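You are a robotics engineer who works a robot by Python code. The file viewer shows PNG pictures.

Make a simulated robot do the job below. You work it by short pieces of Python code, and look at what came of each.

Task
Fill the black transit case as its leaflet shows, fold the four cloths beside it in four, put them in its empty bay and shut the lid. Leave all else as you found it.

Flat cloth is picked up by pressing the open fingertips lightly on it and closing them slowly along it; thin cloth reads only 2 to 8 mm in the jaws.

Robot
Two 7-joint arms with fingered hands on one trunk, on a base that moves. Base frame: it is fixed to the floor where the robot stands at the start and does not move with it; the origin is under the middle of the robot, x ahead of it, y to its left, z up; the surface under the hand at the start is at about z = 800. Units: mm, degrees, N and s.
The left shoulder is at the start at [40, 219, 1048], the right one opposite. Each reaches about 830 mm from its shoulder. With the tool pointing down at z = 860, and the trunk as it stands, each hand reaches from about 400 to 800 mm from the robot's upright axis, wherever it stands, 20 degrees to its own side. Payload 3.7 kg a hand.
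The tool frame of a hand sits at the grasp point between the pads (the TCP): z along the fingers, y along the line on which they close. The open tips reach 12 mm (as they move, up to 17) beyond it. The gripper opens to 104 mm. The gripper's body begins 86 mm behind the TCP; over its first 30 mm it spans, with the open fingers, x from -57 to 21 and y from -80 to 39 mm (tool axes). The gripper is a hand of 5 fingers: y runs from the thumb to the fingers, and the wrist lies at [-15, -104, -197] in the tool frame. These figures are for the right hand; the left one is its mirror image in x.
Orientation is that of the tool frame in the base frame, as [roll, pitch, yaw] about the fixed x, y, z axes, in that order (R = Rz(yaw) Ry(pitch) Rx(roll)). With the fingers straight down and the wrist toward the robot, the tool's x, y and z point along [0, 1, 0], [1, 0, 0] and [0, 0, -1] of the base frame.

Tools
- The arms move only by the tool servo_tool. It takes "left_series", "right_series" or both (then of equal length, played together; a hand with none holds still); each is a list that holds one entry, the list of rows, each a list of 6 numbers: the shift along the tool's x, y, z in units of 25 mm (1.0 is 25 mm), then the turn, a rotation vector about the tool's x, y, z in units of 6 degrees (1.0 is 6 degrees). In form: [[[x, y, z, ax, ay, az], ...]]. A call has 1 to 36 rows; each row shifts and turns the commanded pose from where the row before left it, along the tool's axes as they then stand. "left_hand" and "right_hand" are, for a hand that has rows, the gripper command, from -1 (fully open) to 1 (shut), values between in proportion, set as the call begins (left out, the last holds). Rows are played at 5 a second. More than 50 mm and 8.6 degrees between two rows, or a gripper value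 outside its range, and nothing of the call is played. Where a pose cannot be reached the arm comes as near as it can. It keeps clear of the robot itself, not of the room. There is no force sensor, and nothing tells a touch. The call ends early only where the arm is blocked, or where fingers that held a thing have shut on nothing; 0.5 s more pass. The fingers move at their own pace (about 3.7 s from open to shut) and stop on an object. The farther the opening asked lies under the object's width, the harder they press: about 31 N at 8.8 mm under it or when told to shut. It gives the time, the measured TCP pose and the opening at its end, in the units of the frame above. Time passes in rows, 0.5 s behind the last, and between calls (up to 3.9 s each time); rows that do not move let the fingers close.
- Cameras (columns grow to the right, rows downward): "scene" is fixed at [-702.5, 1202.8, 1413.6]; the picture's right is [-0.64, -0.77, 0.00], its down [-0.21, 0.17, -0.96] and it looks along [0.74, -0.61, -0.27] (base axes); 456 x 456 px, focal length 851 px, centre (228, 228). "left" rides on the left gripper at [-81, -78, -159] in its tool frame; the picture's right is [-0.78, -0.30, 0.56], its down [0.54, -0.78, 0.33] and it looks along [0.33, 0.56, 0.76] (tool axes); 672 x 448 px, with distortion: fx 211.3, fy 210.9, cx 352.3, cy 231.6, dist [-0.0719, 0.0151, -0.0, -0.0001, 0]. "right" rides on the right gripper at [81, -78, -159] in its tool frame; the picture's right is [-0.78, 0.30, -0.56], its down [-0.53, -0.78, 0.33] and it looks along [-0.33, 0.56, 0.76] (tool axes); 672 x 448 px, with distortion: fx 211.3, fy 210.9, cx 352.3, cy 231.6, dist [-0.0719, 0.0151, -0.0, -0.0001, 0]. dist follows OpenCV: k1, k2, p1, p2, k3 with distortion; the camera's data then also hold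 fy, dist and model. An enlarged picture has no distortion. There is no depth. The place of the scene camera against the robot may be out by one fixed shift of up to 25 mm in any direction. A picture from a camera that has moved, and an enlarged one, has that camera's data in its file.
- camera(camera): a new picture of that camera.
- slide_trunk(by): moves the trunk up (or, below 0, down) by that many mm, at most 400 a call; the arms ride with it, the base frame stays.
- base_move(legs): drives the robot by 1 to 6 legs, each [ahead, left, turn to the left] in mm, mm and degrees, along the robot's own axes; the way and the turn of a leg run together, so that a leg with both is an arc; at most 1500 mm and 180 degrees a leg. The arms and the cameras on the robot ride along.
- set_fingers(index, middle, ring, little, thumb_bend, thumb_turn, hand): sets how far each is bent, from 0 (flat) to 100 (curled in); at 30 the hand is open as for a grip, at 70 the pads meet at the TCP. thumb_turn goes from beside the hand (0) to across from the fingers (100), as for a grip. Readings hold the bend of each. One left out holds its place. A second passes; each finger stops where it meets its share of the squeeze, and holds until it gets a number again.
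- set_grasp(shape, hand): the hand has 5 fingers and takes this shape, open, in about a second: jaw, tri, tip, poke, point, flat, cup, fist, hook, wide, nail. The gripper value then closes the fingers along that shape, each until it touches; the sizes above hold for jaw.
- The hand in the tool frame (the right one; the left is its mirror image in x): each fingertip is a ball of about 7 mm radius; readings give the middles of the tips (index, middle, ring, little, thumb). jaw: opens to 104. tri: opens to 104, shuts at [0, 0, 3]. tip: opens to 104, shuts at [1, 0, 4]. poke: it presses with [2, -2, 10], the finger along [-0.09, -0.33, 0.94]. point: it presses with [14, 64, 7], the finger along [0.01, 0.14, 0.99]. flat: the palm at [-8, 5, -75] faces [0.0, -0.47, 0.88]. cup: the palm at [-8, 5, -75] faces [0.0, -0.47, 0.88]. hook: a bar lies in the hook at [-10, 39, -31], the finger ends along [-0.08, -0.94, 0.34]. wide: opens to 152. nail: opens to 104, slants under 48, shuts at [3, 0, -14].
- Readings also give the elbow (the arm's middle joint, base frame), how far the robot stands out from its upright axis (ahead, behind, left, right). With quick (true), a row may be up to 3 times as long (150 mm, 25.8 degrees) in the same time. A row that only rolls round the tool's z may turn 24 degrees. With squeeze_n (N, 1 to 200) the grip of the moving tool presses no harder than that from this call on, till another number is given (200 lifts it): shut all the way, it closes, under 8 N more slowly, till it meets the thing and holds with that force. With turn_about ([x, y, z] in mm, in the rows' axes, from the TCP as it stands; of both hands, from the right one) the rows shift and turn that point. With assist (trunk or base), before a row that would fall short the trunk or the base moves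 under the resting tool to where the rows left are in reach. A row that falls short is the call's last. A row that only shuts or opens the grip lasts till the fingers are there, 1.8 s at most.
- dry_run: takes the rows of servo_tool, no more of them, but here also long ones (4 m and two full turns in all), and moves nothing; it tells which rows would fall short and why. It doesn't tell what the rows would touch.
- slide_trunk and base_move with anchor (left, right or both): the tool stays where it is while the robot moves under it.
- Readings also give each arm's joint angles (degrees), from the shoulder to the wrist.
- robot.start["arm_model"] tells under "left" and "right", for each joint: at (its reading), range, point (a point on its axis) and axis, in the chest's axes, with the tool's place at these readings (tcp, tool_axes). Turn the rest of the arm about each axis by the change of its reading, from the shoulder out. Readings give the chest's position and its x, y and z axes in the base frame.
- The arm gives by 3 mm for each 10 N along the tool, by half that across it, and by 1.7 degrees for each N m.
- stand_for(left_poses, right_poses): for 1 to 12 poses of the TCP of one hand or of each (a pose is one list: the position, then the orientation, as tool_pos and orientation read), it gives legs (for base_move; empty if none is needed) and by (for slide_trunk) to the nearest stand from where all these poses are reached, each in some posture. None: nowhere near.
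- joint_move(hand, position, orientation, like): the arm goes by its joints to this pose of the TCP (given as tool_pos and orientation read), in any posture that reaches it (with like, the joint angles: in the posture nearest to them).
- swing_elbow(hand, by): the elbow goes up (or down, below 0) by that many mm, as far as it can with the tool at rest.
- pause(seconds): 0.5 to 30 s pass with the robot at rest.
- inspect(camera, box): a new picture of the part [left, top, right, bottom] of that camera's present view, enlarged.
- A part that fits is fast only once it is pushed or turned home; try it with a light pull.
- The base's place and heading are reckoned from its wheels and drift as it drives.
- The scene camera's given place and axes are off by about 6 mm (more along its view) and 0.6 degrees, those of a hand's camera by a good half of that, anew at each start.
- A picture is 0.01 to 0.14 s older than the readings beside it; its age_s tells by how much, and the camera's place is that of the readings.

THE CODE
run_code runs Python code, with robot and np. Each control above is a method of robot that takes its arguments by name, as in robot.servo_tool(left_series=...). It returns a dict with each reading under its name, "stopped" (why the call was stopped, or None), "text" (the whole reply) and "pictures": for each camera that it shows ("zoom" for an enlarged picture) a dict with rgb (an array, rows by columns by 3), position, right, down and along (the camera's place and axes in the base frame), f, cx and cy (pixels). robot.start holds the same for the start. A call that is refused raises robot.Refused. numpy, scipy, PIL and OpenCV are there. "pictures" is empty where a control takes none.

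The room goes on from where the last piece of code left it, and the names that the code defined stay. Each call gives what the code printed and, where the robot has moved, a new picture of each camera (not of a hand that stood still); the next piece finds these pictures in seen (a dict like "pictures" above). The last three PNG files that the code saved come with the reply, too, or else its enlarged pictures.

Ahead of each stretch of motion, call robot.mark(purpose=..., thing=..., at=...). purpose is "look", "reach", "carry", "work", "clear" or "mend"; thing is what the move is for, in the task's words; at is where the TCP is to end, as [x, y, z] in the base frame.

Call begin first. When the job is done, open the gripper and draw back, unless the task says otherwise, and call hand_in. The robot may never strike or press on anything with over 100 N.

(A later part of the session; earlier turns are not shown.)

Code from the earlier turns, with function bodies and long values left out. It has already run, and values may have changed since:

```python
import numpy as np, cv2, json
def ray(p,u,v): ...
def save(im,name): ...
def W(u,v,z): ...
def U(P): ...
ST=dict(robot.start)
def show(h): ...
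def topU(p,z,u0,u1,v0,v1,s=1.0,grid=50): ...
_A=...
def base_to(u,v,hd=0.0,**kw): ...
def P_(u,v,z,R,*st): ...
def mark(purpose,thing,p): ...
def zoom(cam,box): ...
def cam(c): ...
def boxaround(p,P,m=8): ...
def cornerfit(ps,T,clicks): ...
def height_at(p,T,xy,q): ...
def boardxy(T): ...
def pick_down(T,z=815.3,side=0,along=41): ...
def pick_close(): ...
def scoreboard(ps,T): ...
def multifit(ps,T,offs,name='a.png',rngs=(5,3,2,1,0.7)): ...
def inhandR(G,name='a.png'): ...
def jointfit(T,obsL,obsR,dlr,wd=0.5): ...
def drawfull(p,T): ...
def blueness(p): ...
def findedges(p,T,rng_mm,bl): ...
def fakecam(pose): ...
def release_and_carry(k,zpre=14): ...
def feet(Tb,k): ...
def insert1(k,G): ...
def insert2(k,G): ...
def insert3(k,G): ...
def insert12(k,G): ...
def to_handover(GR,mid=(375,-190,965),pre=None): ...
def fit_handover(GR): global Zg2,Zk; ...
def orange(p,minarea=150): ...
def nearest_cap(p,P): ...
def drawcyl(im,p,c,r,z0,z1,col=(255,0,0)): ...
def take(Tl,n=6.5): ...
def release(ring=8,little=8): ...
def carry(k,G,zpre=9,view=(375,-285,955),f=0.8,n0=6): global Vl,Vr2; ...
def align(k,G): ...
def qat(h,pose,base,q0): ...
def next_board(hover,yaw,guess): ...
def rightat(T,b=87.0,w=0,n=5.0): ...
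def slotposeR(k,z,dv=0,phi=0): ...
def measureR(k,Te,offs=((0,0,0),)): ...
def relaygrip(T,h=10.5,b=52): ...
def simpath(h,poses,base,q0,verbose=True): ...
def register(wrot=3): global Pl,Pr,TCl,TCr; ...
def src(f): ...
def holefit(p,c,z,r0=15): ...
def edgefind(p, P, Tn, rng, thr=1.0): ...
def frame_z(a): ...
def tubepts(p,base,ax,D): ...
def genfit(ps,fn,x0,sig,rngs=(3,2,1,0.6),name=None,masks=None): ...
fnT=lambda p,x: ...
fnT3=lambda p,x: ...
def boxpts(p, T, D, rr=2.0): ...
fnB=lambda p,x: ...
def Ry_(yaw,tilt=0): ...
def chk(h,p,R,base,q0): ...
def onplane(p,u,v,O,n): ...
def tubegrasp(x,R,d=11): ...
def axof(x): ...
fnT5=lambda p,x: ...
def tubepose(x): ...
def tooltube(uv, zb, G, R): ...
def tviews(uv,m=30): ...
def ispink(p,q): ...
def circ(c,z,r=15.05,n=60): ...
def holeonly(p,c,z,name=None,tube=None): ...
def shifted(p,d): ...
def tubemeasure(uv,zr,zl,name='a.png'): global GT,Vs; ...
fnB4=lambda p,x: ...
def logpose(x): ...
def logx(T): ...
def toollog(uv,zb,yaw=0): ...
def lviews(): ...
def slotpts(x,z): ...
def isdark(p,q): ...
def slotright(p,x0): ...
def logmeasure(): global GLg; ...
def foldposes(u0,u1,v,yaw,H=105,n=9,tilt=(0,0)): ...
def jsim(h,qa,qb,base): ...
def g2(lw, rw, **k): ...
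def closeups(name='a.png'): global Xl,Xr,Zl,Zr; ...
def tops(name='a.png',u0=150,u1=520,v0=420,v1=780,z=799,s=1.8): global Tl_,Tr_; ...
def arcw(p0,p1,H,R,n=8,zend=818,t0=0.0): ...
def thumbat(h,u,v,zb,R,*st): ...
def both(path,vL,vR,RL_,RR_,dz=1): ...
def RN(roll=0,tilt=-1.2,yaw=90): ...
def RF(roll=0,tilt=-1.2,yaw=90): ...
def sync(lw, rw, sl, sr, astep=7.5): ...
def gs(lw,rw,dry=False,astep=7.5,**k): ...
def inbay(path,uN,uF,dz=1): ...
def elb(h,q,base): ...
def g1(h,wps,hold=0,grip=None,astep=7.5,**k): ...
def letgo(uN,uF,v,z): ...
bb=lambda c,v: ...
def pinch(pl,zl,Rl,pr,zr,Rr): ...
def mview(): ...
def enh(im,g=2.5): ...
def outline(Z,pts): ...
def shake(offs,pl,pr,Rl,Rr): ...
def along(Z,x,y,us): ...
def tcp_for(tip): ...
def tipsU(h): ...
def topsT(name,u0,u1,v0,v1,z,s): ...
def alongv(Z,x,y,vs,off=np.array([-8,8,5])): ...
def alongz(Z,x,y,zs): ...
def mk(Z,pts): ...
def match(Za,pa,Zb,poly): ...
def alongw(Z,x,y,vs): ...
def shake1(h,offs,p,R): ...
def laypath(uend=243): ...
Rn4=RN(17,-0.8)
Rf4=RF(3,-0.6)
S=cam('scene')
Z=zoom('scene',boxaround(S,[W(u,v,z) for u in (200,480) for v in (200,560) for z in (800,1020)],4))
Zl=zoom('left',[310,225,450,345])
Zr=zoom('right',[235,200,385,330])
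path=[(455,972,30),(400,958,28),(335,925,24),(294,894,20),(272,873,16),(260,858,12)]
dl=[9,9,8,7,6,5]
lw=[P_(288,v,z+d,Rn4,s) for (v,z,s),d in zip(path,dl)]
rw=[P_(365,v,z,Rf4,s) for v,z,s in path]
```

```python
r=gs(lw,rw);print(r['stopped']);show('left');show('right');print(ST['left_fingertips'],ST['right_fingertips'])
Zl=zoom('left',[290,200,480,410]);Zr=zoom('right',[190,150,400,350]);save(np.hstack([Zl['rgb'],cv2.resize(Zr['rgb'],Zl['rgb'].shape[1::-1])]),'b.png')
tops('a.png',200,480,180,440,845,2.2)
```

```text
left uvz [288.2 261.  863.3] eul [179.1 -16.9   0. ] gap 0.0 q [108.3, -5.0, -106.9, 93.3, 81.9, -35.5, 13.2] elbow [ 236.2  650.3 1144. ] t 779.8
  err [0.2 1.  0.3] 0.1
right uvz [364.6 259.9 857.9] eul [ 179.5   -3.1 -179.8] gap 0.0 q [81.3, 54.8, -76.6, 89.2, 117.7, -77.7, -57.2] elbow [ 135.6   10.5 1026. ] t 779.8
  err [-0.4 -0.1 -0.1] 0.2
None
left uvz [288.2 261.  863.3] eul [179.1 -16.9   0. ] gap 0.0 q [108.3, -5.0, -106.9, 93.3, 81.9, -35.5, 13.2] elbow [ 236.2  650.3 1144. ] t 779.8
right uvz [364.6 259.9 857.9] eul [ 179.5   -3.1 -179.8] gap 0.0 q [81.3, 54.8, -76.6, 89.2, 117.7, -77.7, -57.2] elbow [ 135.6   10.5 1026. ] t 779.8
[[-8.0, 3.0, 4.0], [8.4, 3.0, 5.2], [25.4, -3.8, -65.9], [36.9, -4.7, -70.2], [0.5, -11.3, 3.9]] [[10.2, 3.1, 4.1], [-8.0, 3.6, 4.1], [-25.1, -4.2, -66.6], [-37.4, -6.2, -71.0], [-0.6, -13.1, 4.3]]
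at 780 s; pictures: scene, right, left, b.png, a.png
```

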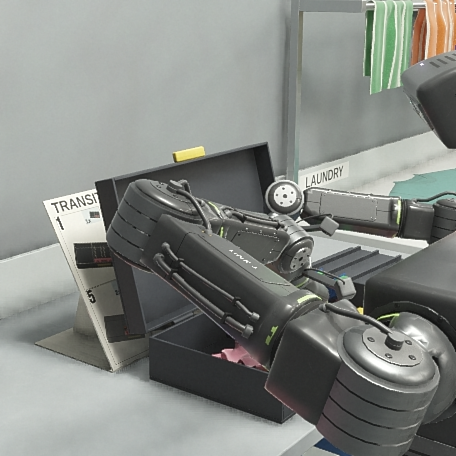

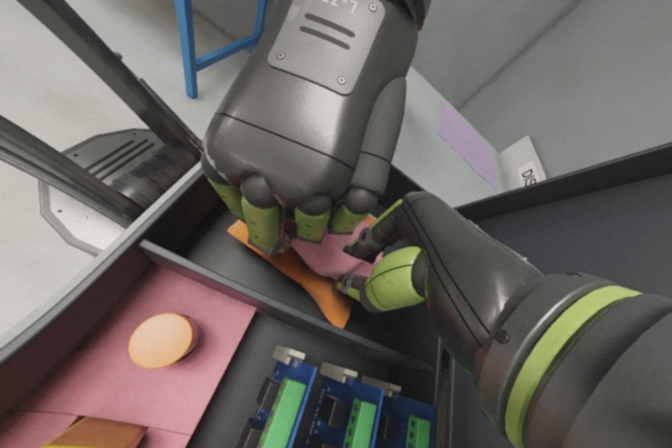

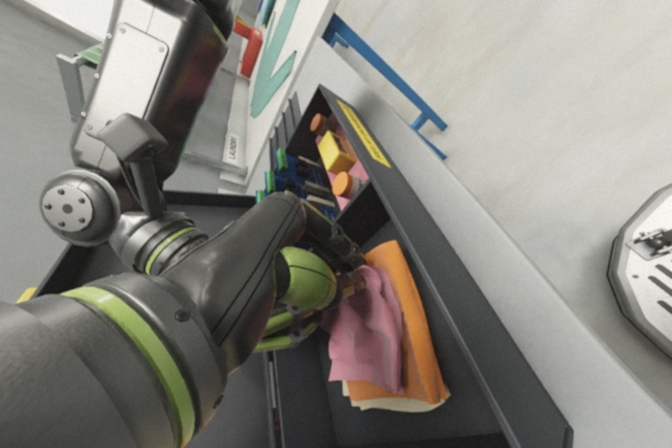

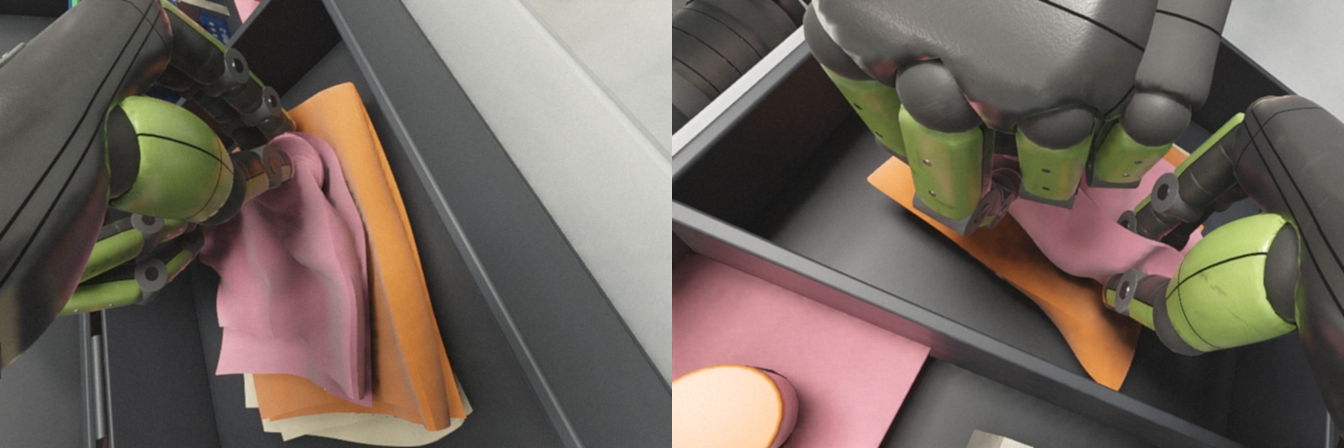

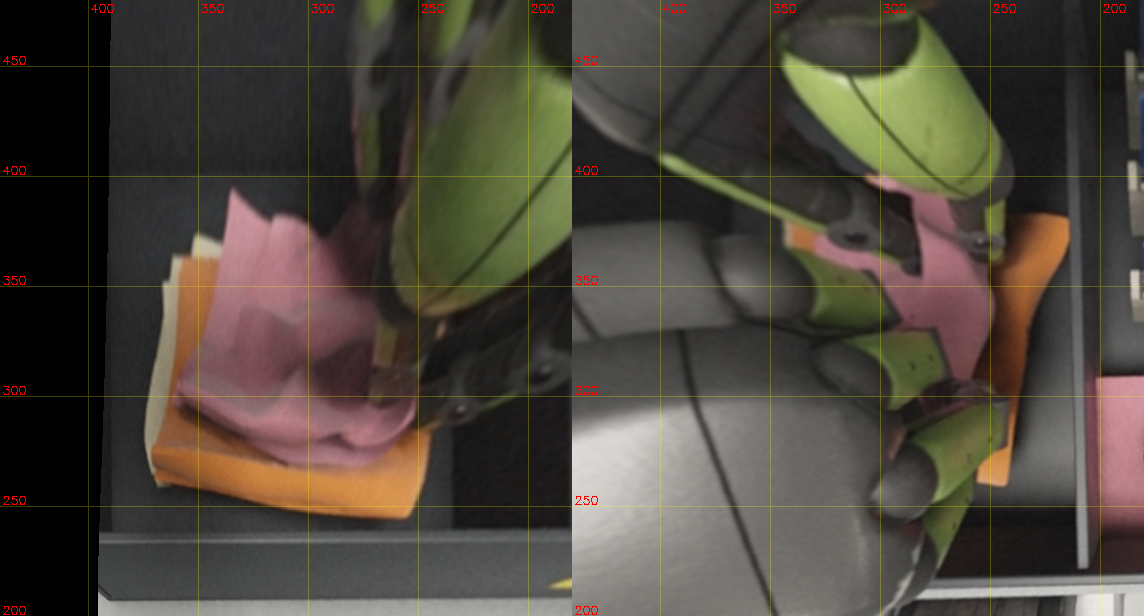

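```python
gs([P_(288,255,855,Rn4,6)],[P_(365,255,851,Rf4,6)])
mark('clear','pink cloth',(326,270,930))
lw=[P_(288,255,855,Rn4)]*4+[P_(288,255,867,Rn4,6),P_(288,270,932,Rn4,28)]
rw=[P_(365,255,851,Rf4)]*4+[P_(365,255,863,Rf4,6),P_(365,260,928,Rf4,28)]
gs(lw,rw,lg=0.55,rg=0.55)
Zl=zoom('left',[290,220,470,410]);Zr=zoom('right',[200,170,380,340]);save(np.hstack([Zl['rgb'],cv2.resize(Zr['rgb'],Zl['rgb'].shape[1::-1])]),'b.png')
tops('a.png',200,480,180,440,840,2.2)
```

```text
left uvz [288.2 255.5 855. ] eul [179.1 -16.9   0. ] gap 0.0 q [104.5, -5.4, -104.8, 92.2, 78.6, -38.1, 12.9] elbow [ 240.9  648.  1125. ] t 781.0
  err [0.2 0.5 0. ] 0.1
right uvz [364.7 254.8 850.8] eul [ 179.5   -3.1 -179.9] gap 0.0 q [80.5, 55.3, -76.7, 88.9, 117.6, -77.3, -58.4] elbow [ 133.1    9.1 1023. ] t 781.0
  err [-0.3 -0.2 -0.2] 0.2
left uvz [287.6 270.5 931.9] eul [179.2 -17.    0.2] gap 24.1 q [102.5, -0.7, -89.0, 93.8, 82.1, -53.5, 5.4] elbow [ 245.3  673.7 1119.9] t 784.3
  err [-0.4  0.5 -0.1] 0.2
right uvz [364.9 260.4 928.4] eul [ 179.4   -3.1 -179.8] gap 25.2 q [88.4, 53.4, -73.7, 87.4, 120.4, -84.9, -52.5] elbow [ 142.7   14.8 1051.1] t 784.3
  err [-0.1  0.4  0.4] 0.2
at 784 s; pictures: scene, right, left, b.png, a.png
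```

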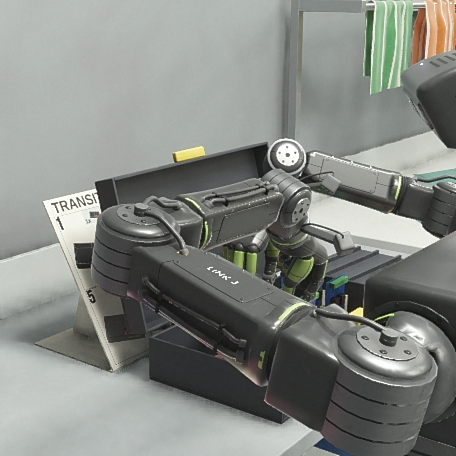

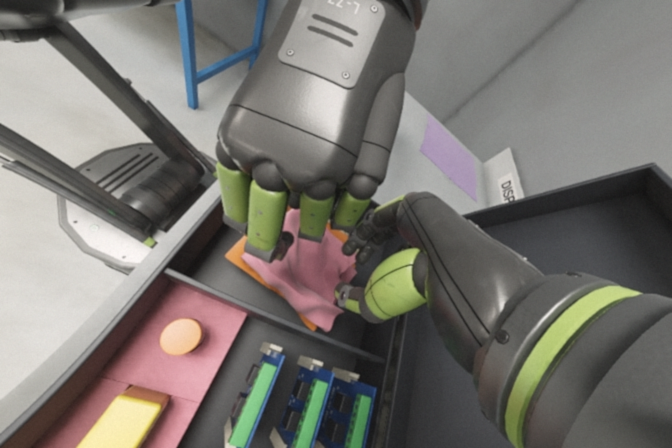

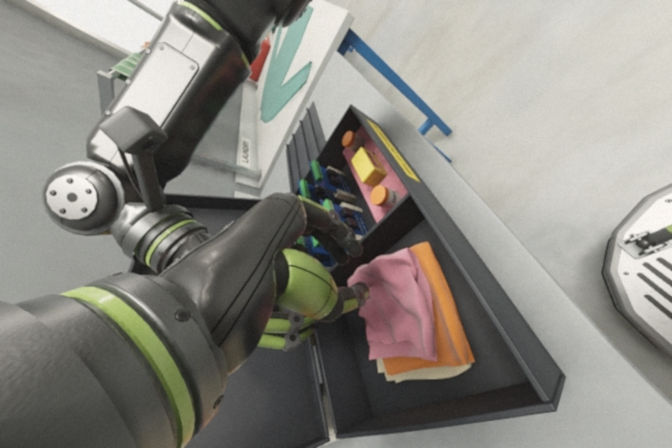

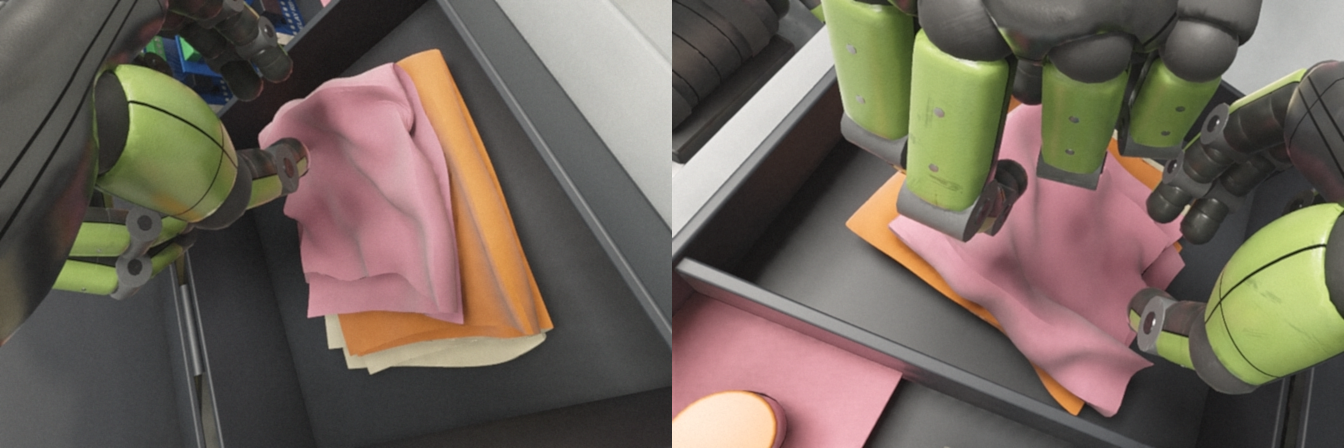

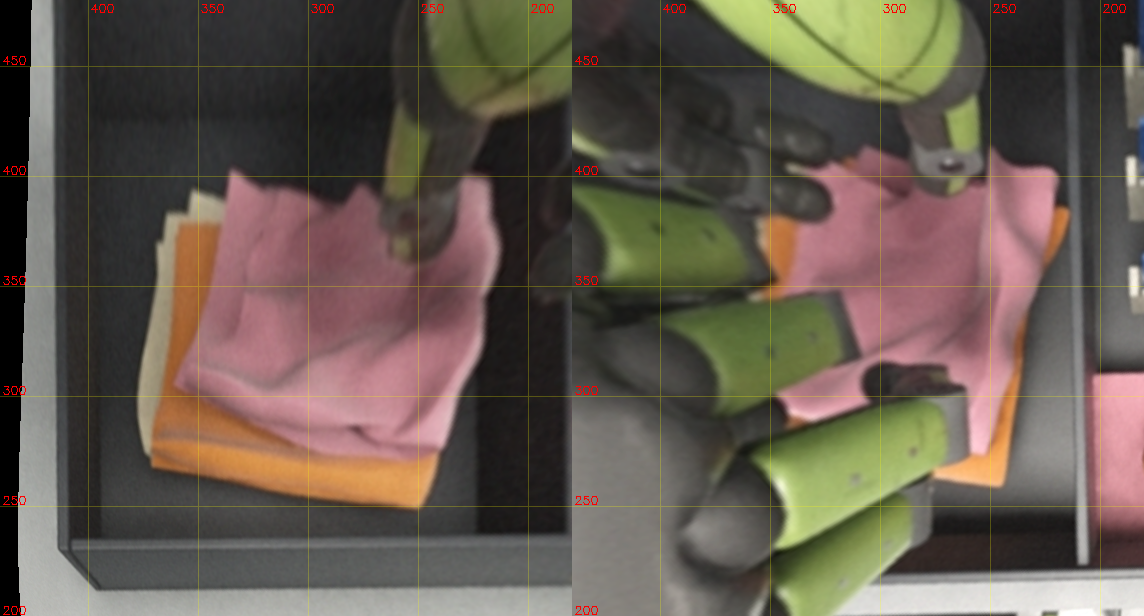

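```python
cr=cam('right');Zp=zoom('right',[405,105,500,205]);save(np.hstack([topU(Zp,799,420,900,700,1120,1.3),cv2.resize(Zp['rgb'],(592,624))]),'a.png')
save(topU([cam('left'),cr],120,-450,400,100,1100,0.8,grid=100),'b.png')
lw=[P_(290,330,965,RN(12,-0.8,80),35),P_(330,520,975,RN(5,-0.8,40),45),P_(375,700,960,Ry_(0,-1),45)]
rw=[P_(360,275,955,RF(3,-0.6,86),35),P_(350,370,975,RF(0,-0.6,55),45),P_(365,473,960,Ry_(10,-1),45)]
gs(lw,rw,dry=True)
```

```text
15 every row is in reach
at 784 s; pictures: scene, a.png, b.png
```

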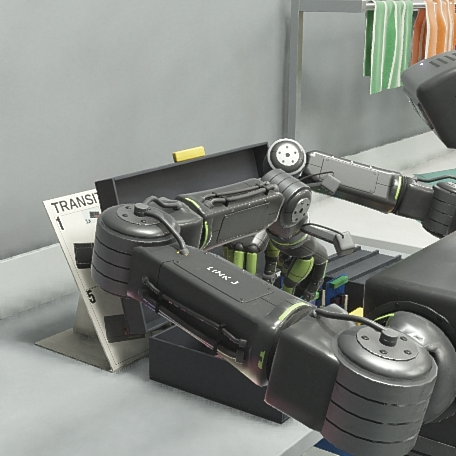

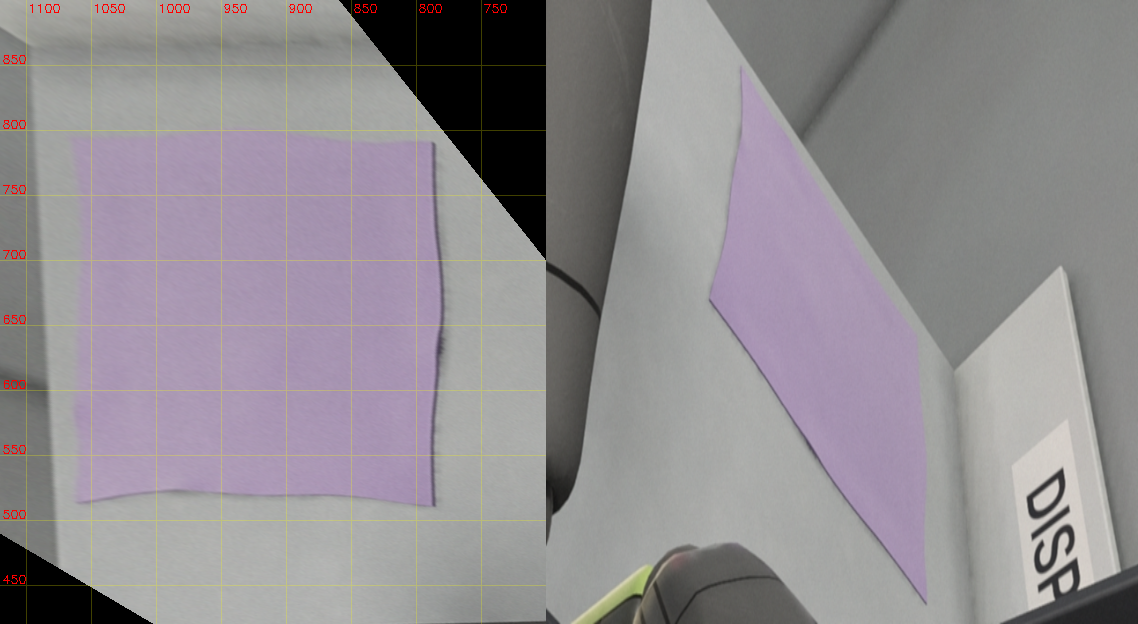

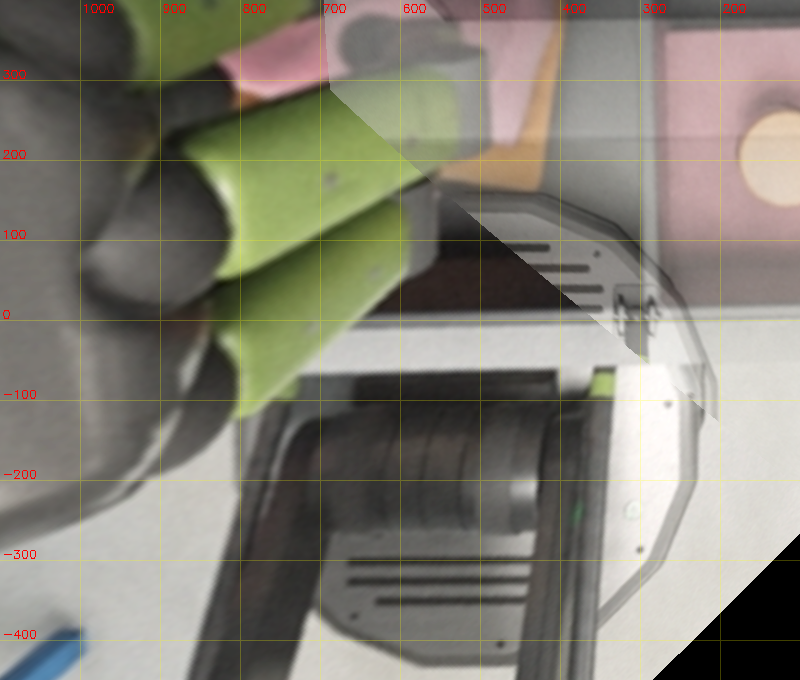

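```python
qL=[100,10,-90,90,90,-30,0];qR=[80,20,-80,80,100,-60,-10]
for base in [(-35,715,9,1040),(-25,715,8,1040),(-20,700,9,1030)]:
    print(base,np.hypot(210-base[0],1002-base[1]).round())
    for yl in (-10,0):
        print(' L',yl,[chk('left',(656,1040,z),Ry_(yl,-1),base,ST['left_joint angles']) for z in (810,960)])
    print(' R',[chk('right',(656,805,z),Ry_(14,-1),base,ST['right_joint angles']) for z in (810,960)])
print(_A['left'][5],_A['right'][5])
```

```text
(-35, 715, 9, 1040) 377.0
 L -10 [(np.float64(28.0), array([ 86.,  19., -88.,  30.,  94., -50., -10.])), (np.float64(16.0), array([100.,  13., -85.,  18.,  95., -65., -15.]))]
 L 0 [(np.float64(35.0), array([ 87.,  20., -91.,  37.,  84., -49.,  10.])), (np.float64(27.0), array([100.,  16., -88.,  29.,  88., -63.,   4.]))]
 R [(np.float64(26.0), array([ 88.,   3., -93.,  45.,  65., -57.,  45.])), (np.float64(24.0), array([102.,   1., -92.,  38.,  77., -67.,  36.]))]
(-25, 715, 8, 1040) 371.0
 L -10 [(np.float64(39.0), array([ 86.,  25., -90.,  41.,  91., -49.,  -3.])), (np.float64(31.0), array([100.,  22., -87.,  33.,  93., -64.,  -6.]))]
 L 0 [(np.float64(44.0), array([ 87.,  26., -93.,  46.,  81., -49.,  16.])), (np.float64(37.0), array([101.,  23., -89.,  39.,  87., -63.,  10.]))]
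 R [(np.float64(26.0), array([ 88.,   3., -93.,  47.,  64., -57.,  47.])), (np.float64(24.0), array([103.,   1., -92.,  41.,  77., -67.,  38.]))]
(-20, 700, 9, 1030) 380.0
 L -10 [(np.float64(37.0), array([ 87.,  25., -89.,  39.,  93., -50.,  -6.])), (np.float64(27.0), array([101.,  20., -86.,  29.,  95., -65., -10.]))]
 L 0 [(np.float64(43.0), array([ 88.,  26., -92.,  45.,  83., -49.,  13.])), (np.float64(35.0), array([102.,  22., -89.,  37.,  88., -64.,   6.]))]
 R [(np.float64(26.0), array([ 89.,   3., -93.,  48.,  64., -59.,  49.])), (np.float64(23.0), array([104.,   0., -92.,  41.,  77., -69.,  39.]))]
[[ -66.  170.]
 [ -23.  147.]
 [-147.  147.]
 [   2.  144.]
 [-164.  164.]
 [-115.  115.]
 [-172.  172.]] [[ -66.  170.]
 [ -23.  147.]
 [-147.  147.]
 [   2.  144.]
 [-164.  164.]
 [-115.  115.]
 [-172.  172.]]
at 784 s; pictures: none, as the robot has not moved
```

```python
mark('reach','purple cloth',(656,922,850))
r=gs(lw,rw,lg=0.08,rg=0.08);print(r['stopped'])
if not r['stopped']:
    base_to(-28,712,8);CMD={};show('left');show('right')
    tops('a.png',470,850,740,1110,799,1.7)
```

```text
left uvz [373.8 702.5 960.3] eul [179.3   0.1  90.2] gap 46.6 q [110.4, 59.0, -93.1, 118.6, 73.3, -78.6, 61.6] elbow [ 104.9  958.1 1114.1] t 788.5
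  err [-1.2  2.5  0.3] 0.4
right uvz [364.1 474.4 960.3] eul [179.1   0.1 100. ] gap 47.3 q [107.7, 23.8, -89.5, 109.7, 70.7, -83.0, 78.1] elbow [ 221.8  149.8 1142.1] t 788.5
  err [-0.9  1.4  0.3] 0.1
None
None [-200.1, 685.9, 21.9] [-28.2 713.9   0. ] [540.0, 400.0, 550.0, 380.0] [-200.9, 688.3, 1050.9]
left uvz [ 413.1 1002.3  959.5] eul [179.    0.2  97.8] gap 46.6 q [110.3, 59.1, -93.1, 118.9, 72.9, -78.5, 61.8] elbow [ 111.5 1219.2 1113. ] t 790.8
right uvz [434.3 775.  959.9] eul [179.2   0.2 107.7] gap 47.3 q [107.6, 23.8, -89.5, 109.6, 70.7, -83.0, 78.1] elbow [ 335.6  432.8 1142.1] t 790.8
at 791 s; pictures: scene, right, left, a.png
```

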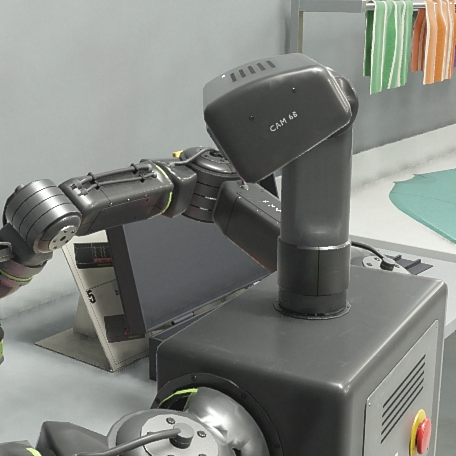

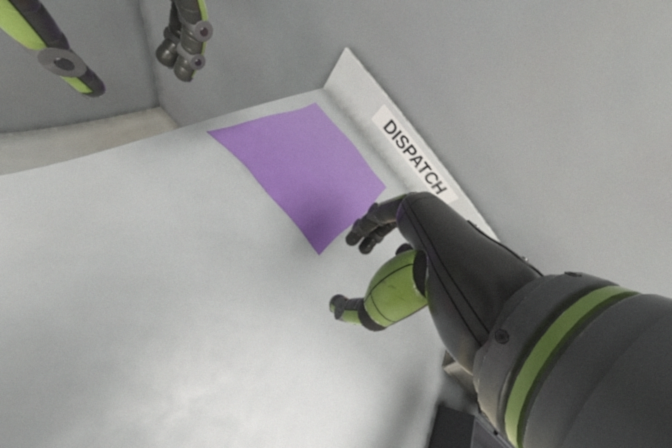

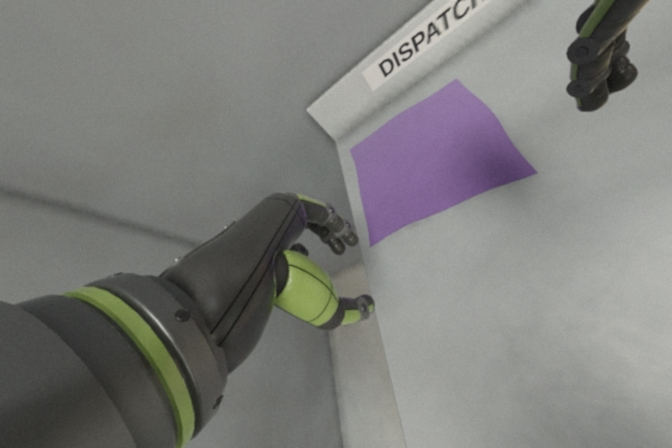

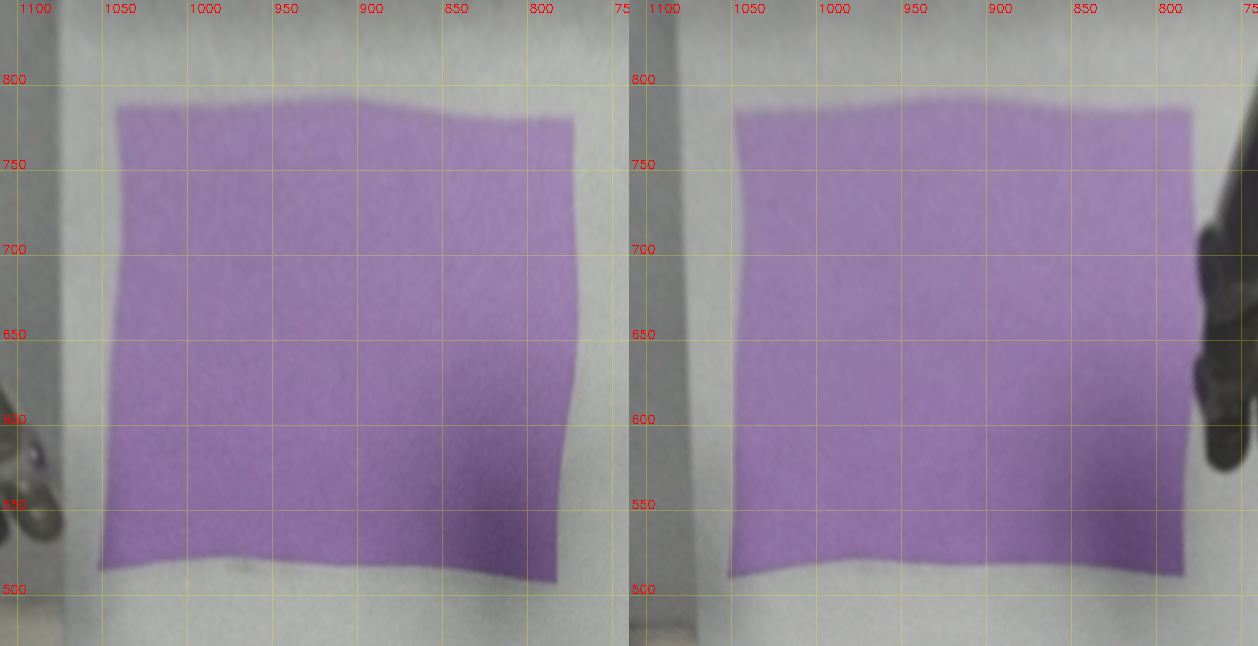

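```python
RL=Ry_(-6,-1);RR=Ry_(12,-1)
lw=[P_(560,1018,900,RL,45),P_(640,1023,845,RL,30),P_(652,1023,820,RL,14)]
rw=[P_(565,790,900,RR,45),P_(637,798,845,RR,30),P_(649,798,821,RR,14)]
gs(lw,rw,dry=True)
r=gs(lw,rw);print(r['stopped'])
topsT('a.png',490,810,750,1070,799,2.0);print(tipsU('left'),tipsU('right'))
```

```text
10 every row is in reach
left uvz [ 652.9 1020.9  820.7] eul [179.1  -0.1  84.2] gap 46.6 q [87.1, 25.5, -90.9, 46.8, 83.1, -49.1, 10.3] elbow [ 255.1 1093.8 1037. ] t 793.8
  err [ 0.9 -2.1  0.7] 0.2
right uvz [649.4 797.6 820.9] eul [178.9   0.1 101.9] gap 47.3 q [88.9, 5.5, -95.6, 51.7, 63.4, -58.1, 51.7] elbow [ 355.1  534.9 1044.1] t 793.8
  err [ 0.4 -0.4 -0.1] 0.2
None
[array([ 684.1, 1009.7,  817.4]), array([ 684.5, 1026.9,  817.4]), array([ 621.3, 1024. ,  816.6])] [array([678.7, 812.2, 817.3]), array([681.9, 795.4, 817.6]), array([618. , 791.5, 817.6])]
at 794 s; pictures: scene, right, left, a.png
```

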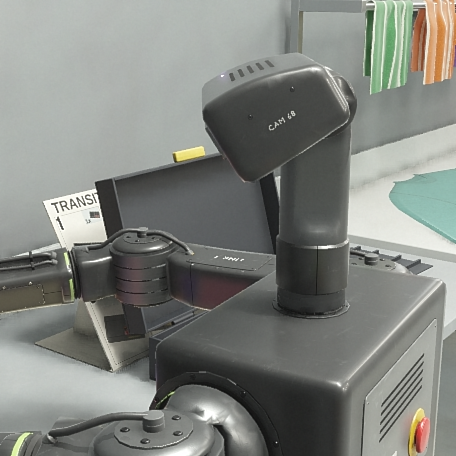

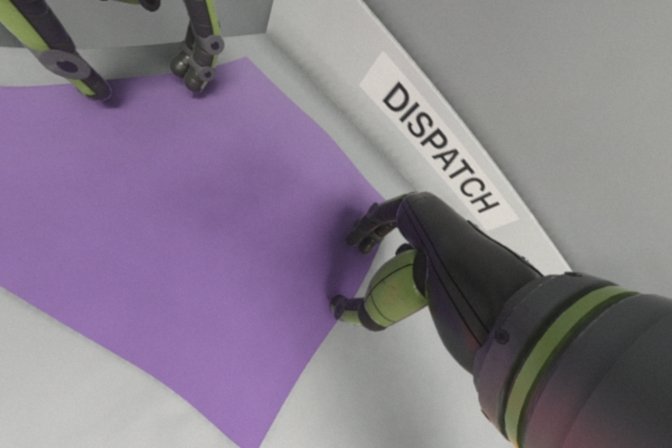

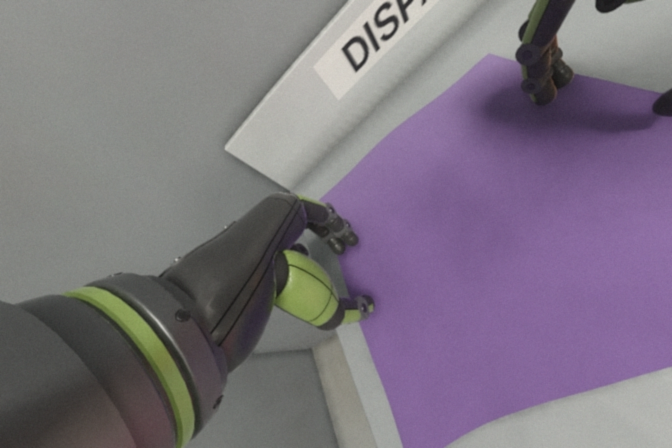

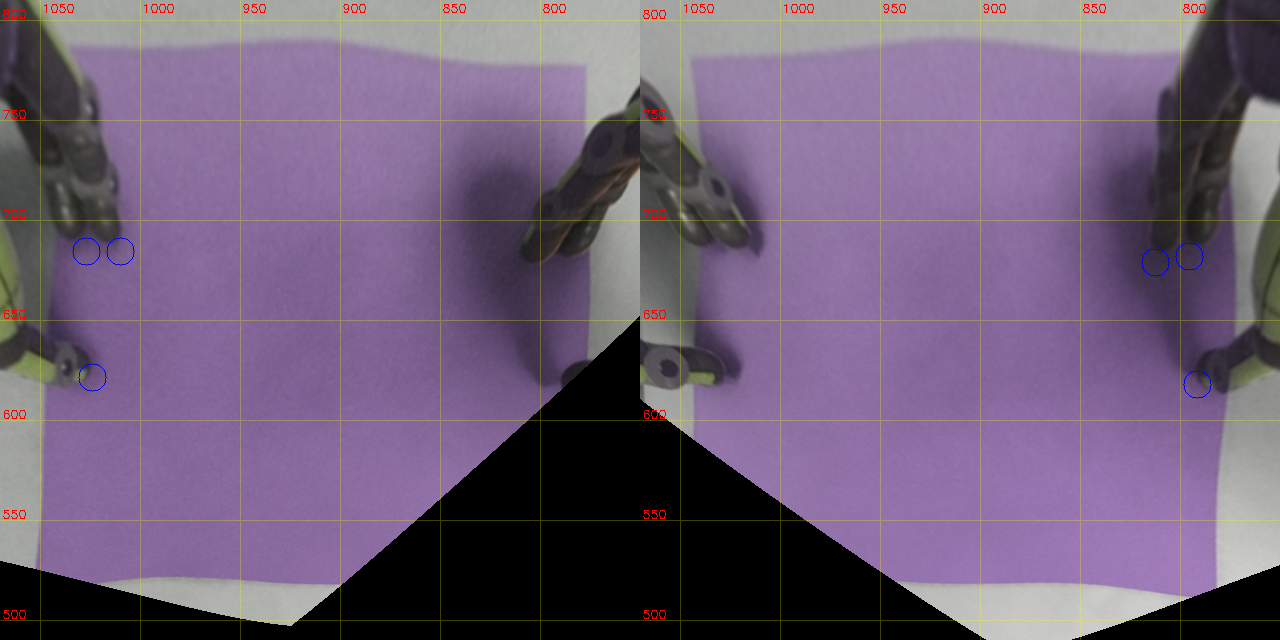

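```python
r=gs([P_(653,1023,812,RL,8),P_(653,1023,807.6,RL,3)],[P_(650,799,813,RR,8),P_(650,799,808.8,RR,3)])
print(ST['left_fingertips'],ST['right_fingertips'])
closeups()
```

```text
left uvz [ 654.  1021.1  810.5] eul [179.1  -0.1  84.2] gap 46.9 q [85.9, 24.8, -90.6, 45.3, 83.0, -48.1, 9.4] elbow [ 257.5 1090.1 1030.1] t 795.0
  err [ 1.  -1.9  2.9] 0.2
right uvz [650.  798.8 812.1] eul [178.9   0.1 102. ] gap 47.5 q [87.8, 4.8, -95.6, 50.2, 62.9, -57.1, 51.4] elbow [ 355.   539.1 1038. ] t 795.0
  err [-0.  -0.2  3.3] 0.1
[[-8.0, 32.2, 3.8], [9.2, 30.8, 3.8], [24.4, -7.0, -55.4], [36.8, -8.4, -62.7], [-0.1, -31.8, 3.6]] [[8.3, 31.6, 4.2], [-8.8, 31.2, 3.9], [-25.1, -7.3, -55.9], [-36.0, -8.9, -62.3], [0.5, -32.1, 2.7]]
at 795 s; pictures: scene, right, left, a.png
```

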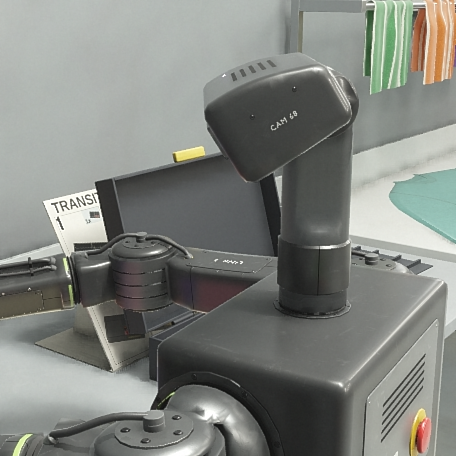

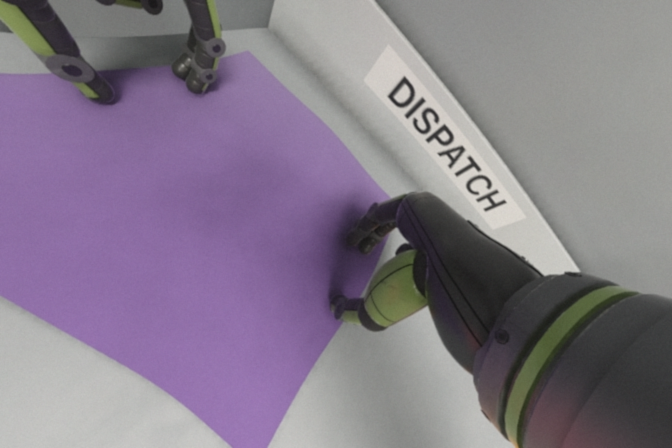

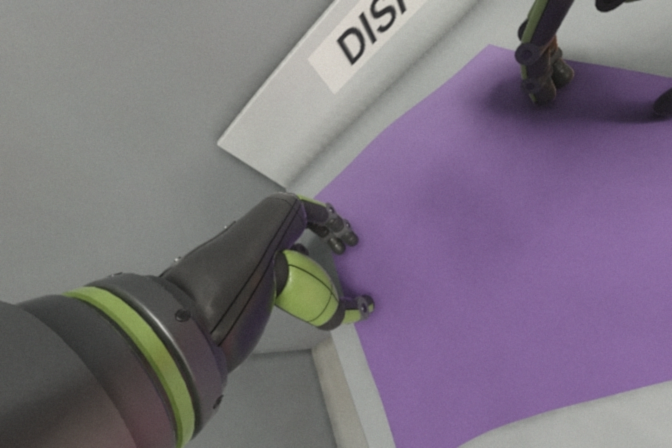

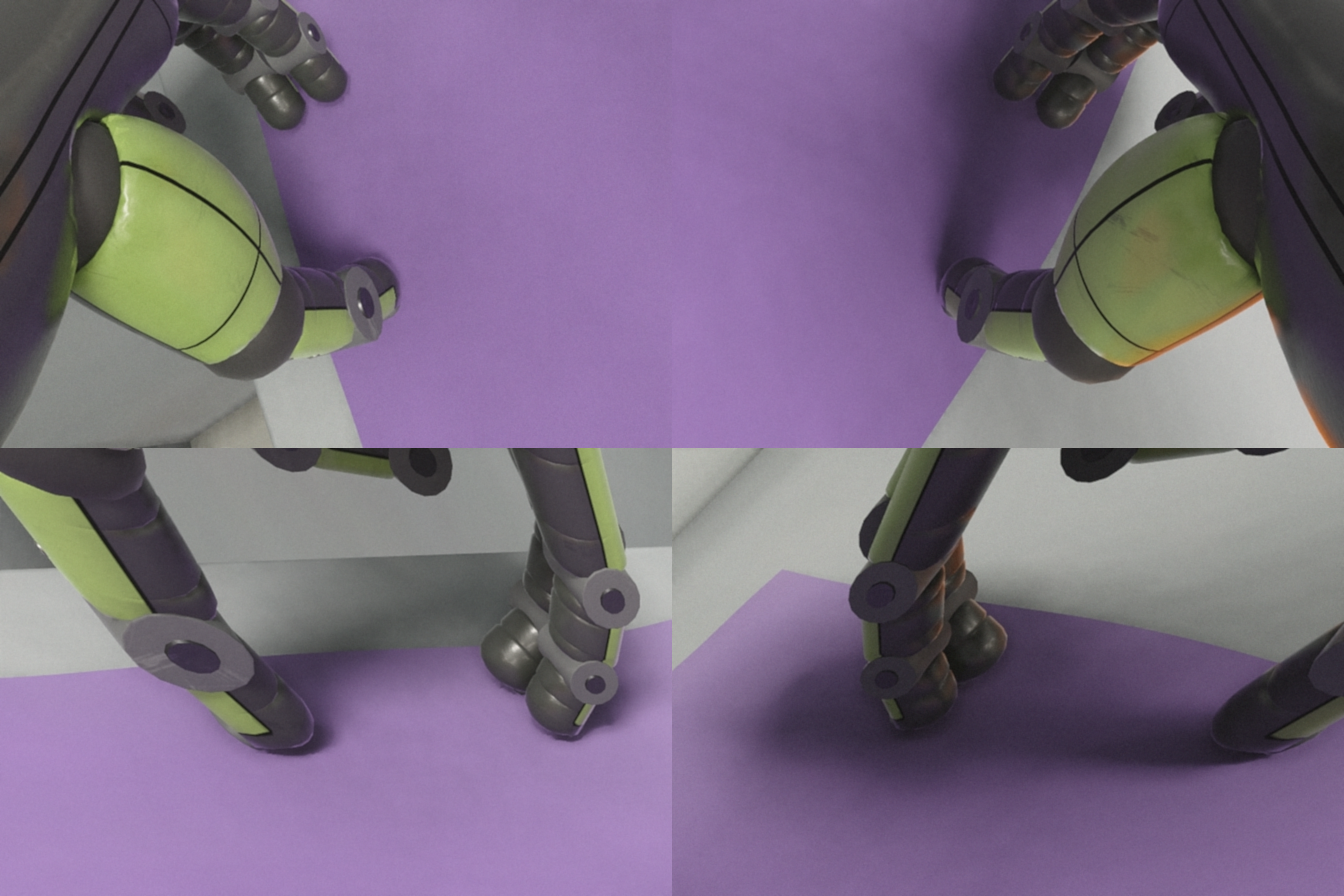

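```python
mark('work','purple cloth',(651,911,850))
pinch((653,1023),807.4,RL,(650,799),809.0,RR)
r=gs([P_(653,1023,822,RL,7),P_(653,1023,850,RL,14)],[P_(650,799,823,RR,7),P_(650,799,851,RR,14)])
print(ST['left_fingertips'],ST['right_fingertips'])
closeups()
```

```text
left uvz [ 654.2 1020.6  810.8] eul [179.1  -0.1  84.2] gap 0.0 q [85.9, 24.8, -90.6, 45.5, 82.8, -48.1, 9.6] elbow [ 257.6 1090.1 1031. ] t 799.7
  err [ 1.2 -2.4  2.2] 0.2
right uvz [650.6 798.9 811.4] eul [178.8  -0.  102. ] gap 0.0 q [87.8, 4.9, -95.6, 50.3, 62.8, -57.1, 51.4] elbow [ 355.   539.1 1038. ] t 799.7
  err [ 0.6 -0.1  1.2] 0.2
0.0 [[-9.3, 2.6, 3.8], [9.1, 0.8, 3.9], [24.9, -4.1, -66.3], [37.2, -5.4, -70.6], [-0.9, -7.3, 4.6]] 0.0 [[8.2, -2.9, 1.4], [-9.6, -5.0, 0.6], [-25.0, -3.9, -65.5], [-36.6, -5.1, -70.0], [2.9, -15.3, 1.7]]
left uvz [ 653.7 1020.9  850.7] eul [179.2  -0.1  84.2] gap 0.0 q [90.5, 25.5, -91.9, 47.0, 85.1, -51.5, 10.1] elbow [ 255.4 1094.5 1053.8] t 801.0
  err [ 0.7 -2.1  0.7] 0.3
right uvz [650.8 798.  851.1] eul [178.8   0.1 101.9] gap 0.0 q [91.9, 5.4, -95.0, 51.5, 66.0, -60.2, 50.2] elbow [ 355.1  535.9 1060. ] t 801.0
  err [ 0.8 -1.   0.1] 0.2
[[-9.3, 2.6, 3.8], [9.1, 0.8, 3.9], [24.9, -4.1, -66.3], [37.2, -5.4, -70.6], [-0.9, -7.3, 4.6]] [[7.9, -2.6, 1.7], [-10.5, -5.1, 1.4], [-25.0, -3.9, -65.5], [-36.6, -5.1, -70.0], [1.8, -14.2, 1.5]]
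at 801 s; pictures: scene, right, left, a.png
```

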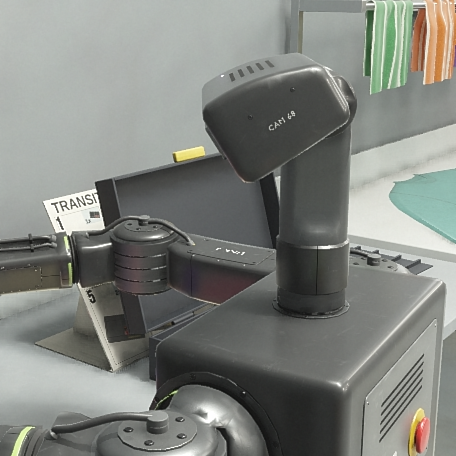

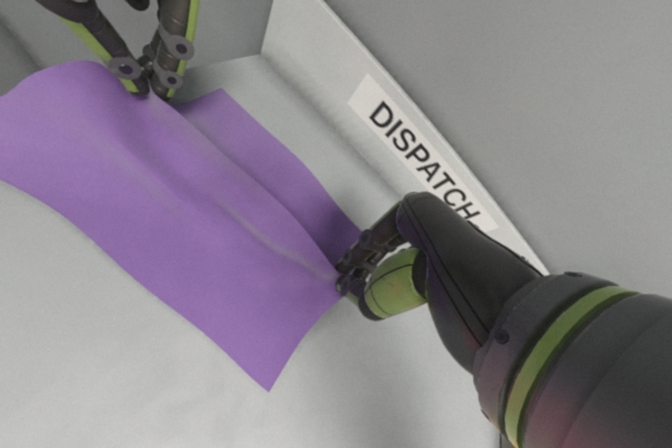

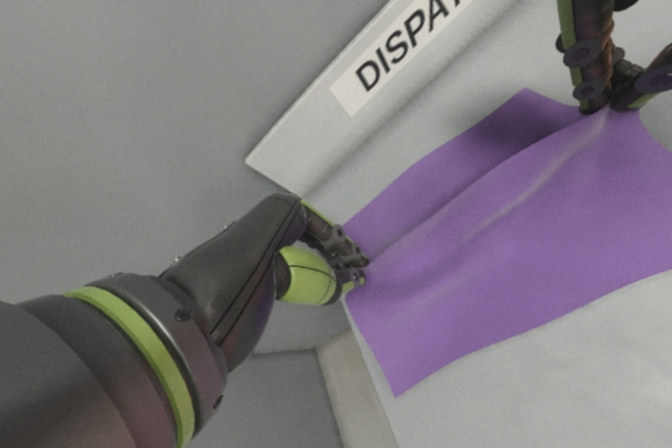

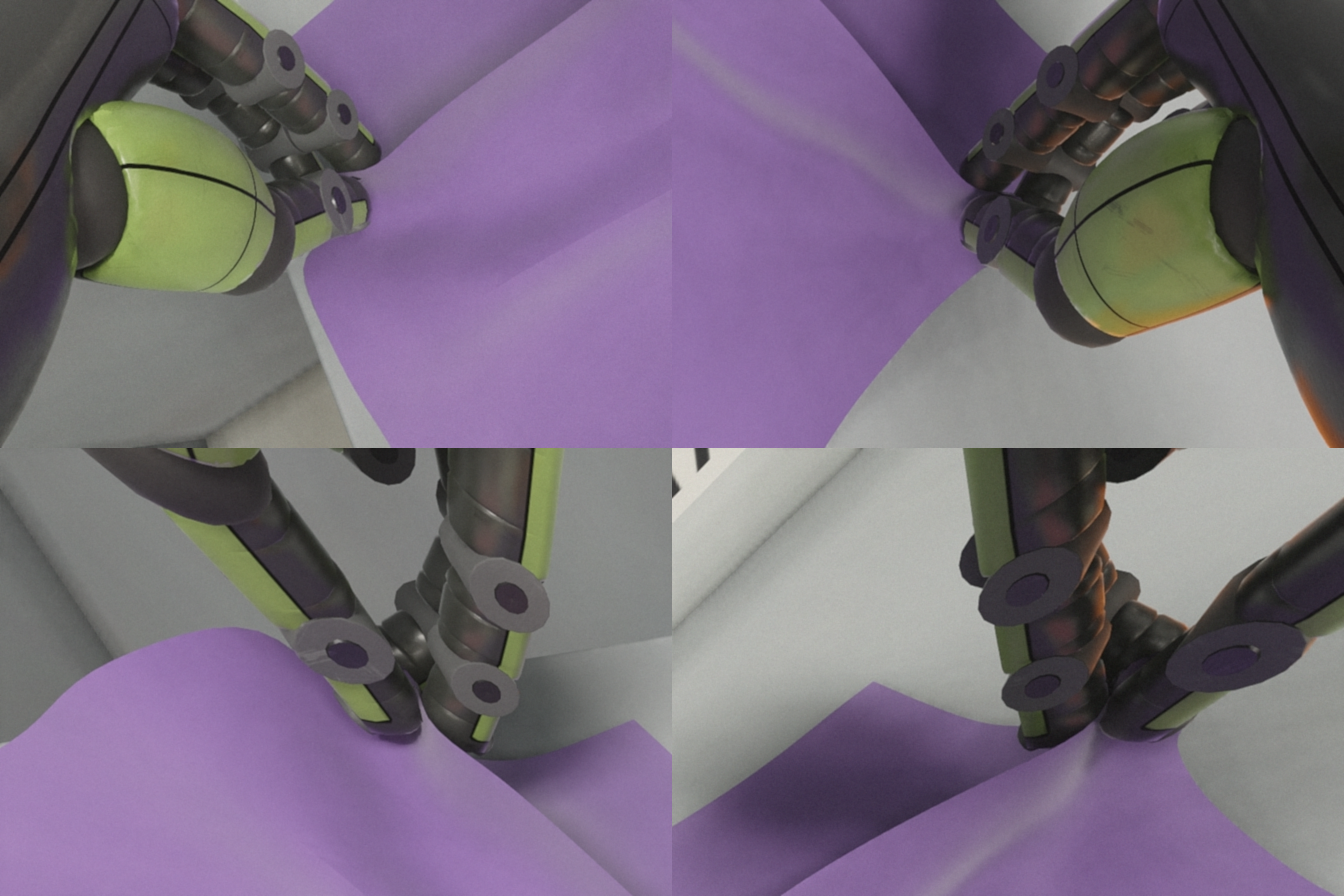

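```python
topsT('a.png',490,810,750,1070,799,2.0)
```

```text
at 801 s; pictures: a.png
```

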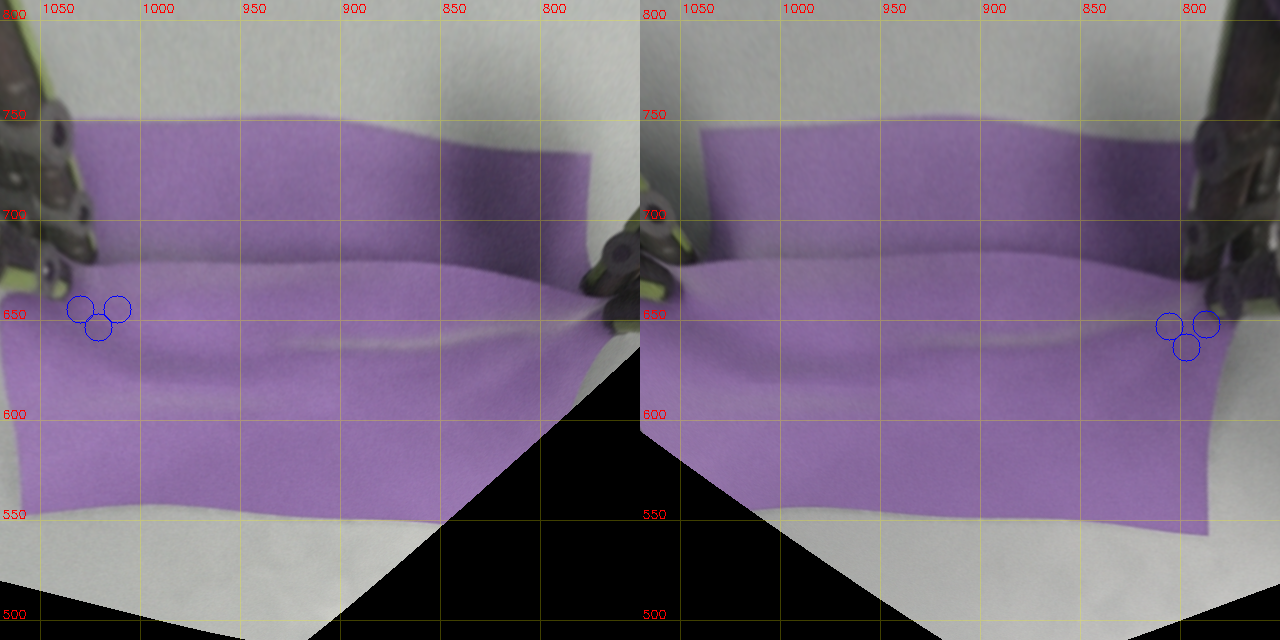

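```python
mark('work','purple cloth',(640,911,962))
lw=[P_(652,1024,900,RL,18),P_(646,1025,945,RL,18),P_(636,1025.5,964,RL,12)]
rw=[P_(655,798,901,RR,18),P_(653,797,946,RR,18),P_(644,796.5,965,RR,12)]
gs(lw,rw,dry=True);r=gs(lw,rw);print(r['stopped'],ST['left_fingertips'],ST['right_fingertips'])
cl,cr=cam('left'),cam('right')
save(np.hstack([cl['rgb'],cr['rgb']]),'a.png')
```

```text
8 every row is in reach
left uvz [ 636.5 1023.3  964.4] eul [179.1  -0.1  83.9] gap 0.0 q [101.4, 27.4, -90.2, 49.7, 88.2, -62.8, 9.7] elbow [ 244.9 1102.5 1107.9] t 803.1
  err [ 0.5 -2.2  0.4] 0.2
right uvz [643.9 795.3 965.6] eul [178.8   0.  101.8] gap 0.0 q [102.0, 5.0, -90.1, 49.8, 72.6, -69.8, 44.2] elbow [ 348.4  537.8 1116.8] t 803.1
  err [-0.1 -1.2  0.6] 0.3
None [[-10.1, 4.5, 3.9], [9.1, 0.8, 3.9], [24.9, -4.1, -66.3], [37.2, -5.4, -70.6], [-0.9, -7.3, 4.6]] [[8.0, -2.3, 3.5], [-10.5, -5.1, 1.4], [-25.0, -3.9, -65.5], [-36.6, -5.1, -70.0], [1.8, -14.2, 1.5]]
at 803 s; pictures: scene, right, left, a.png
```

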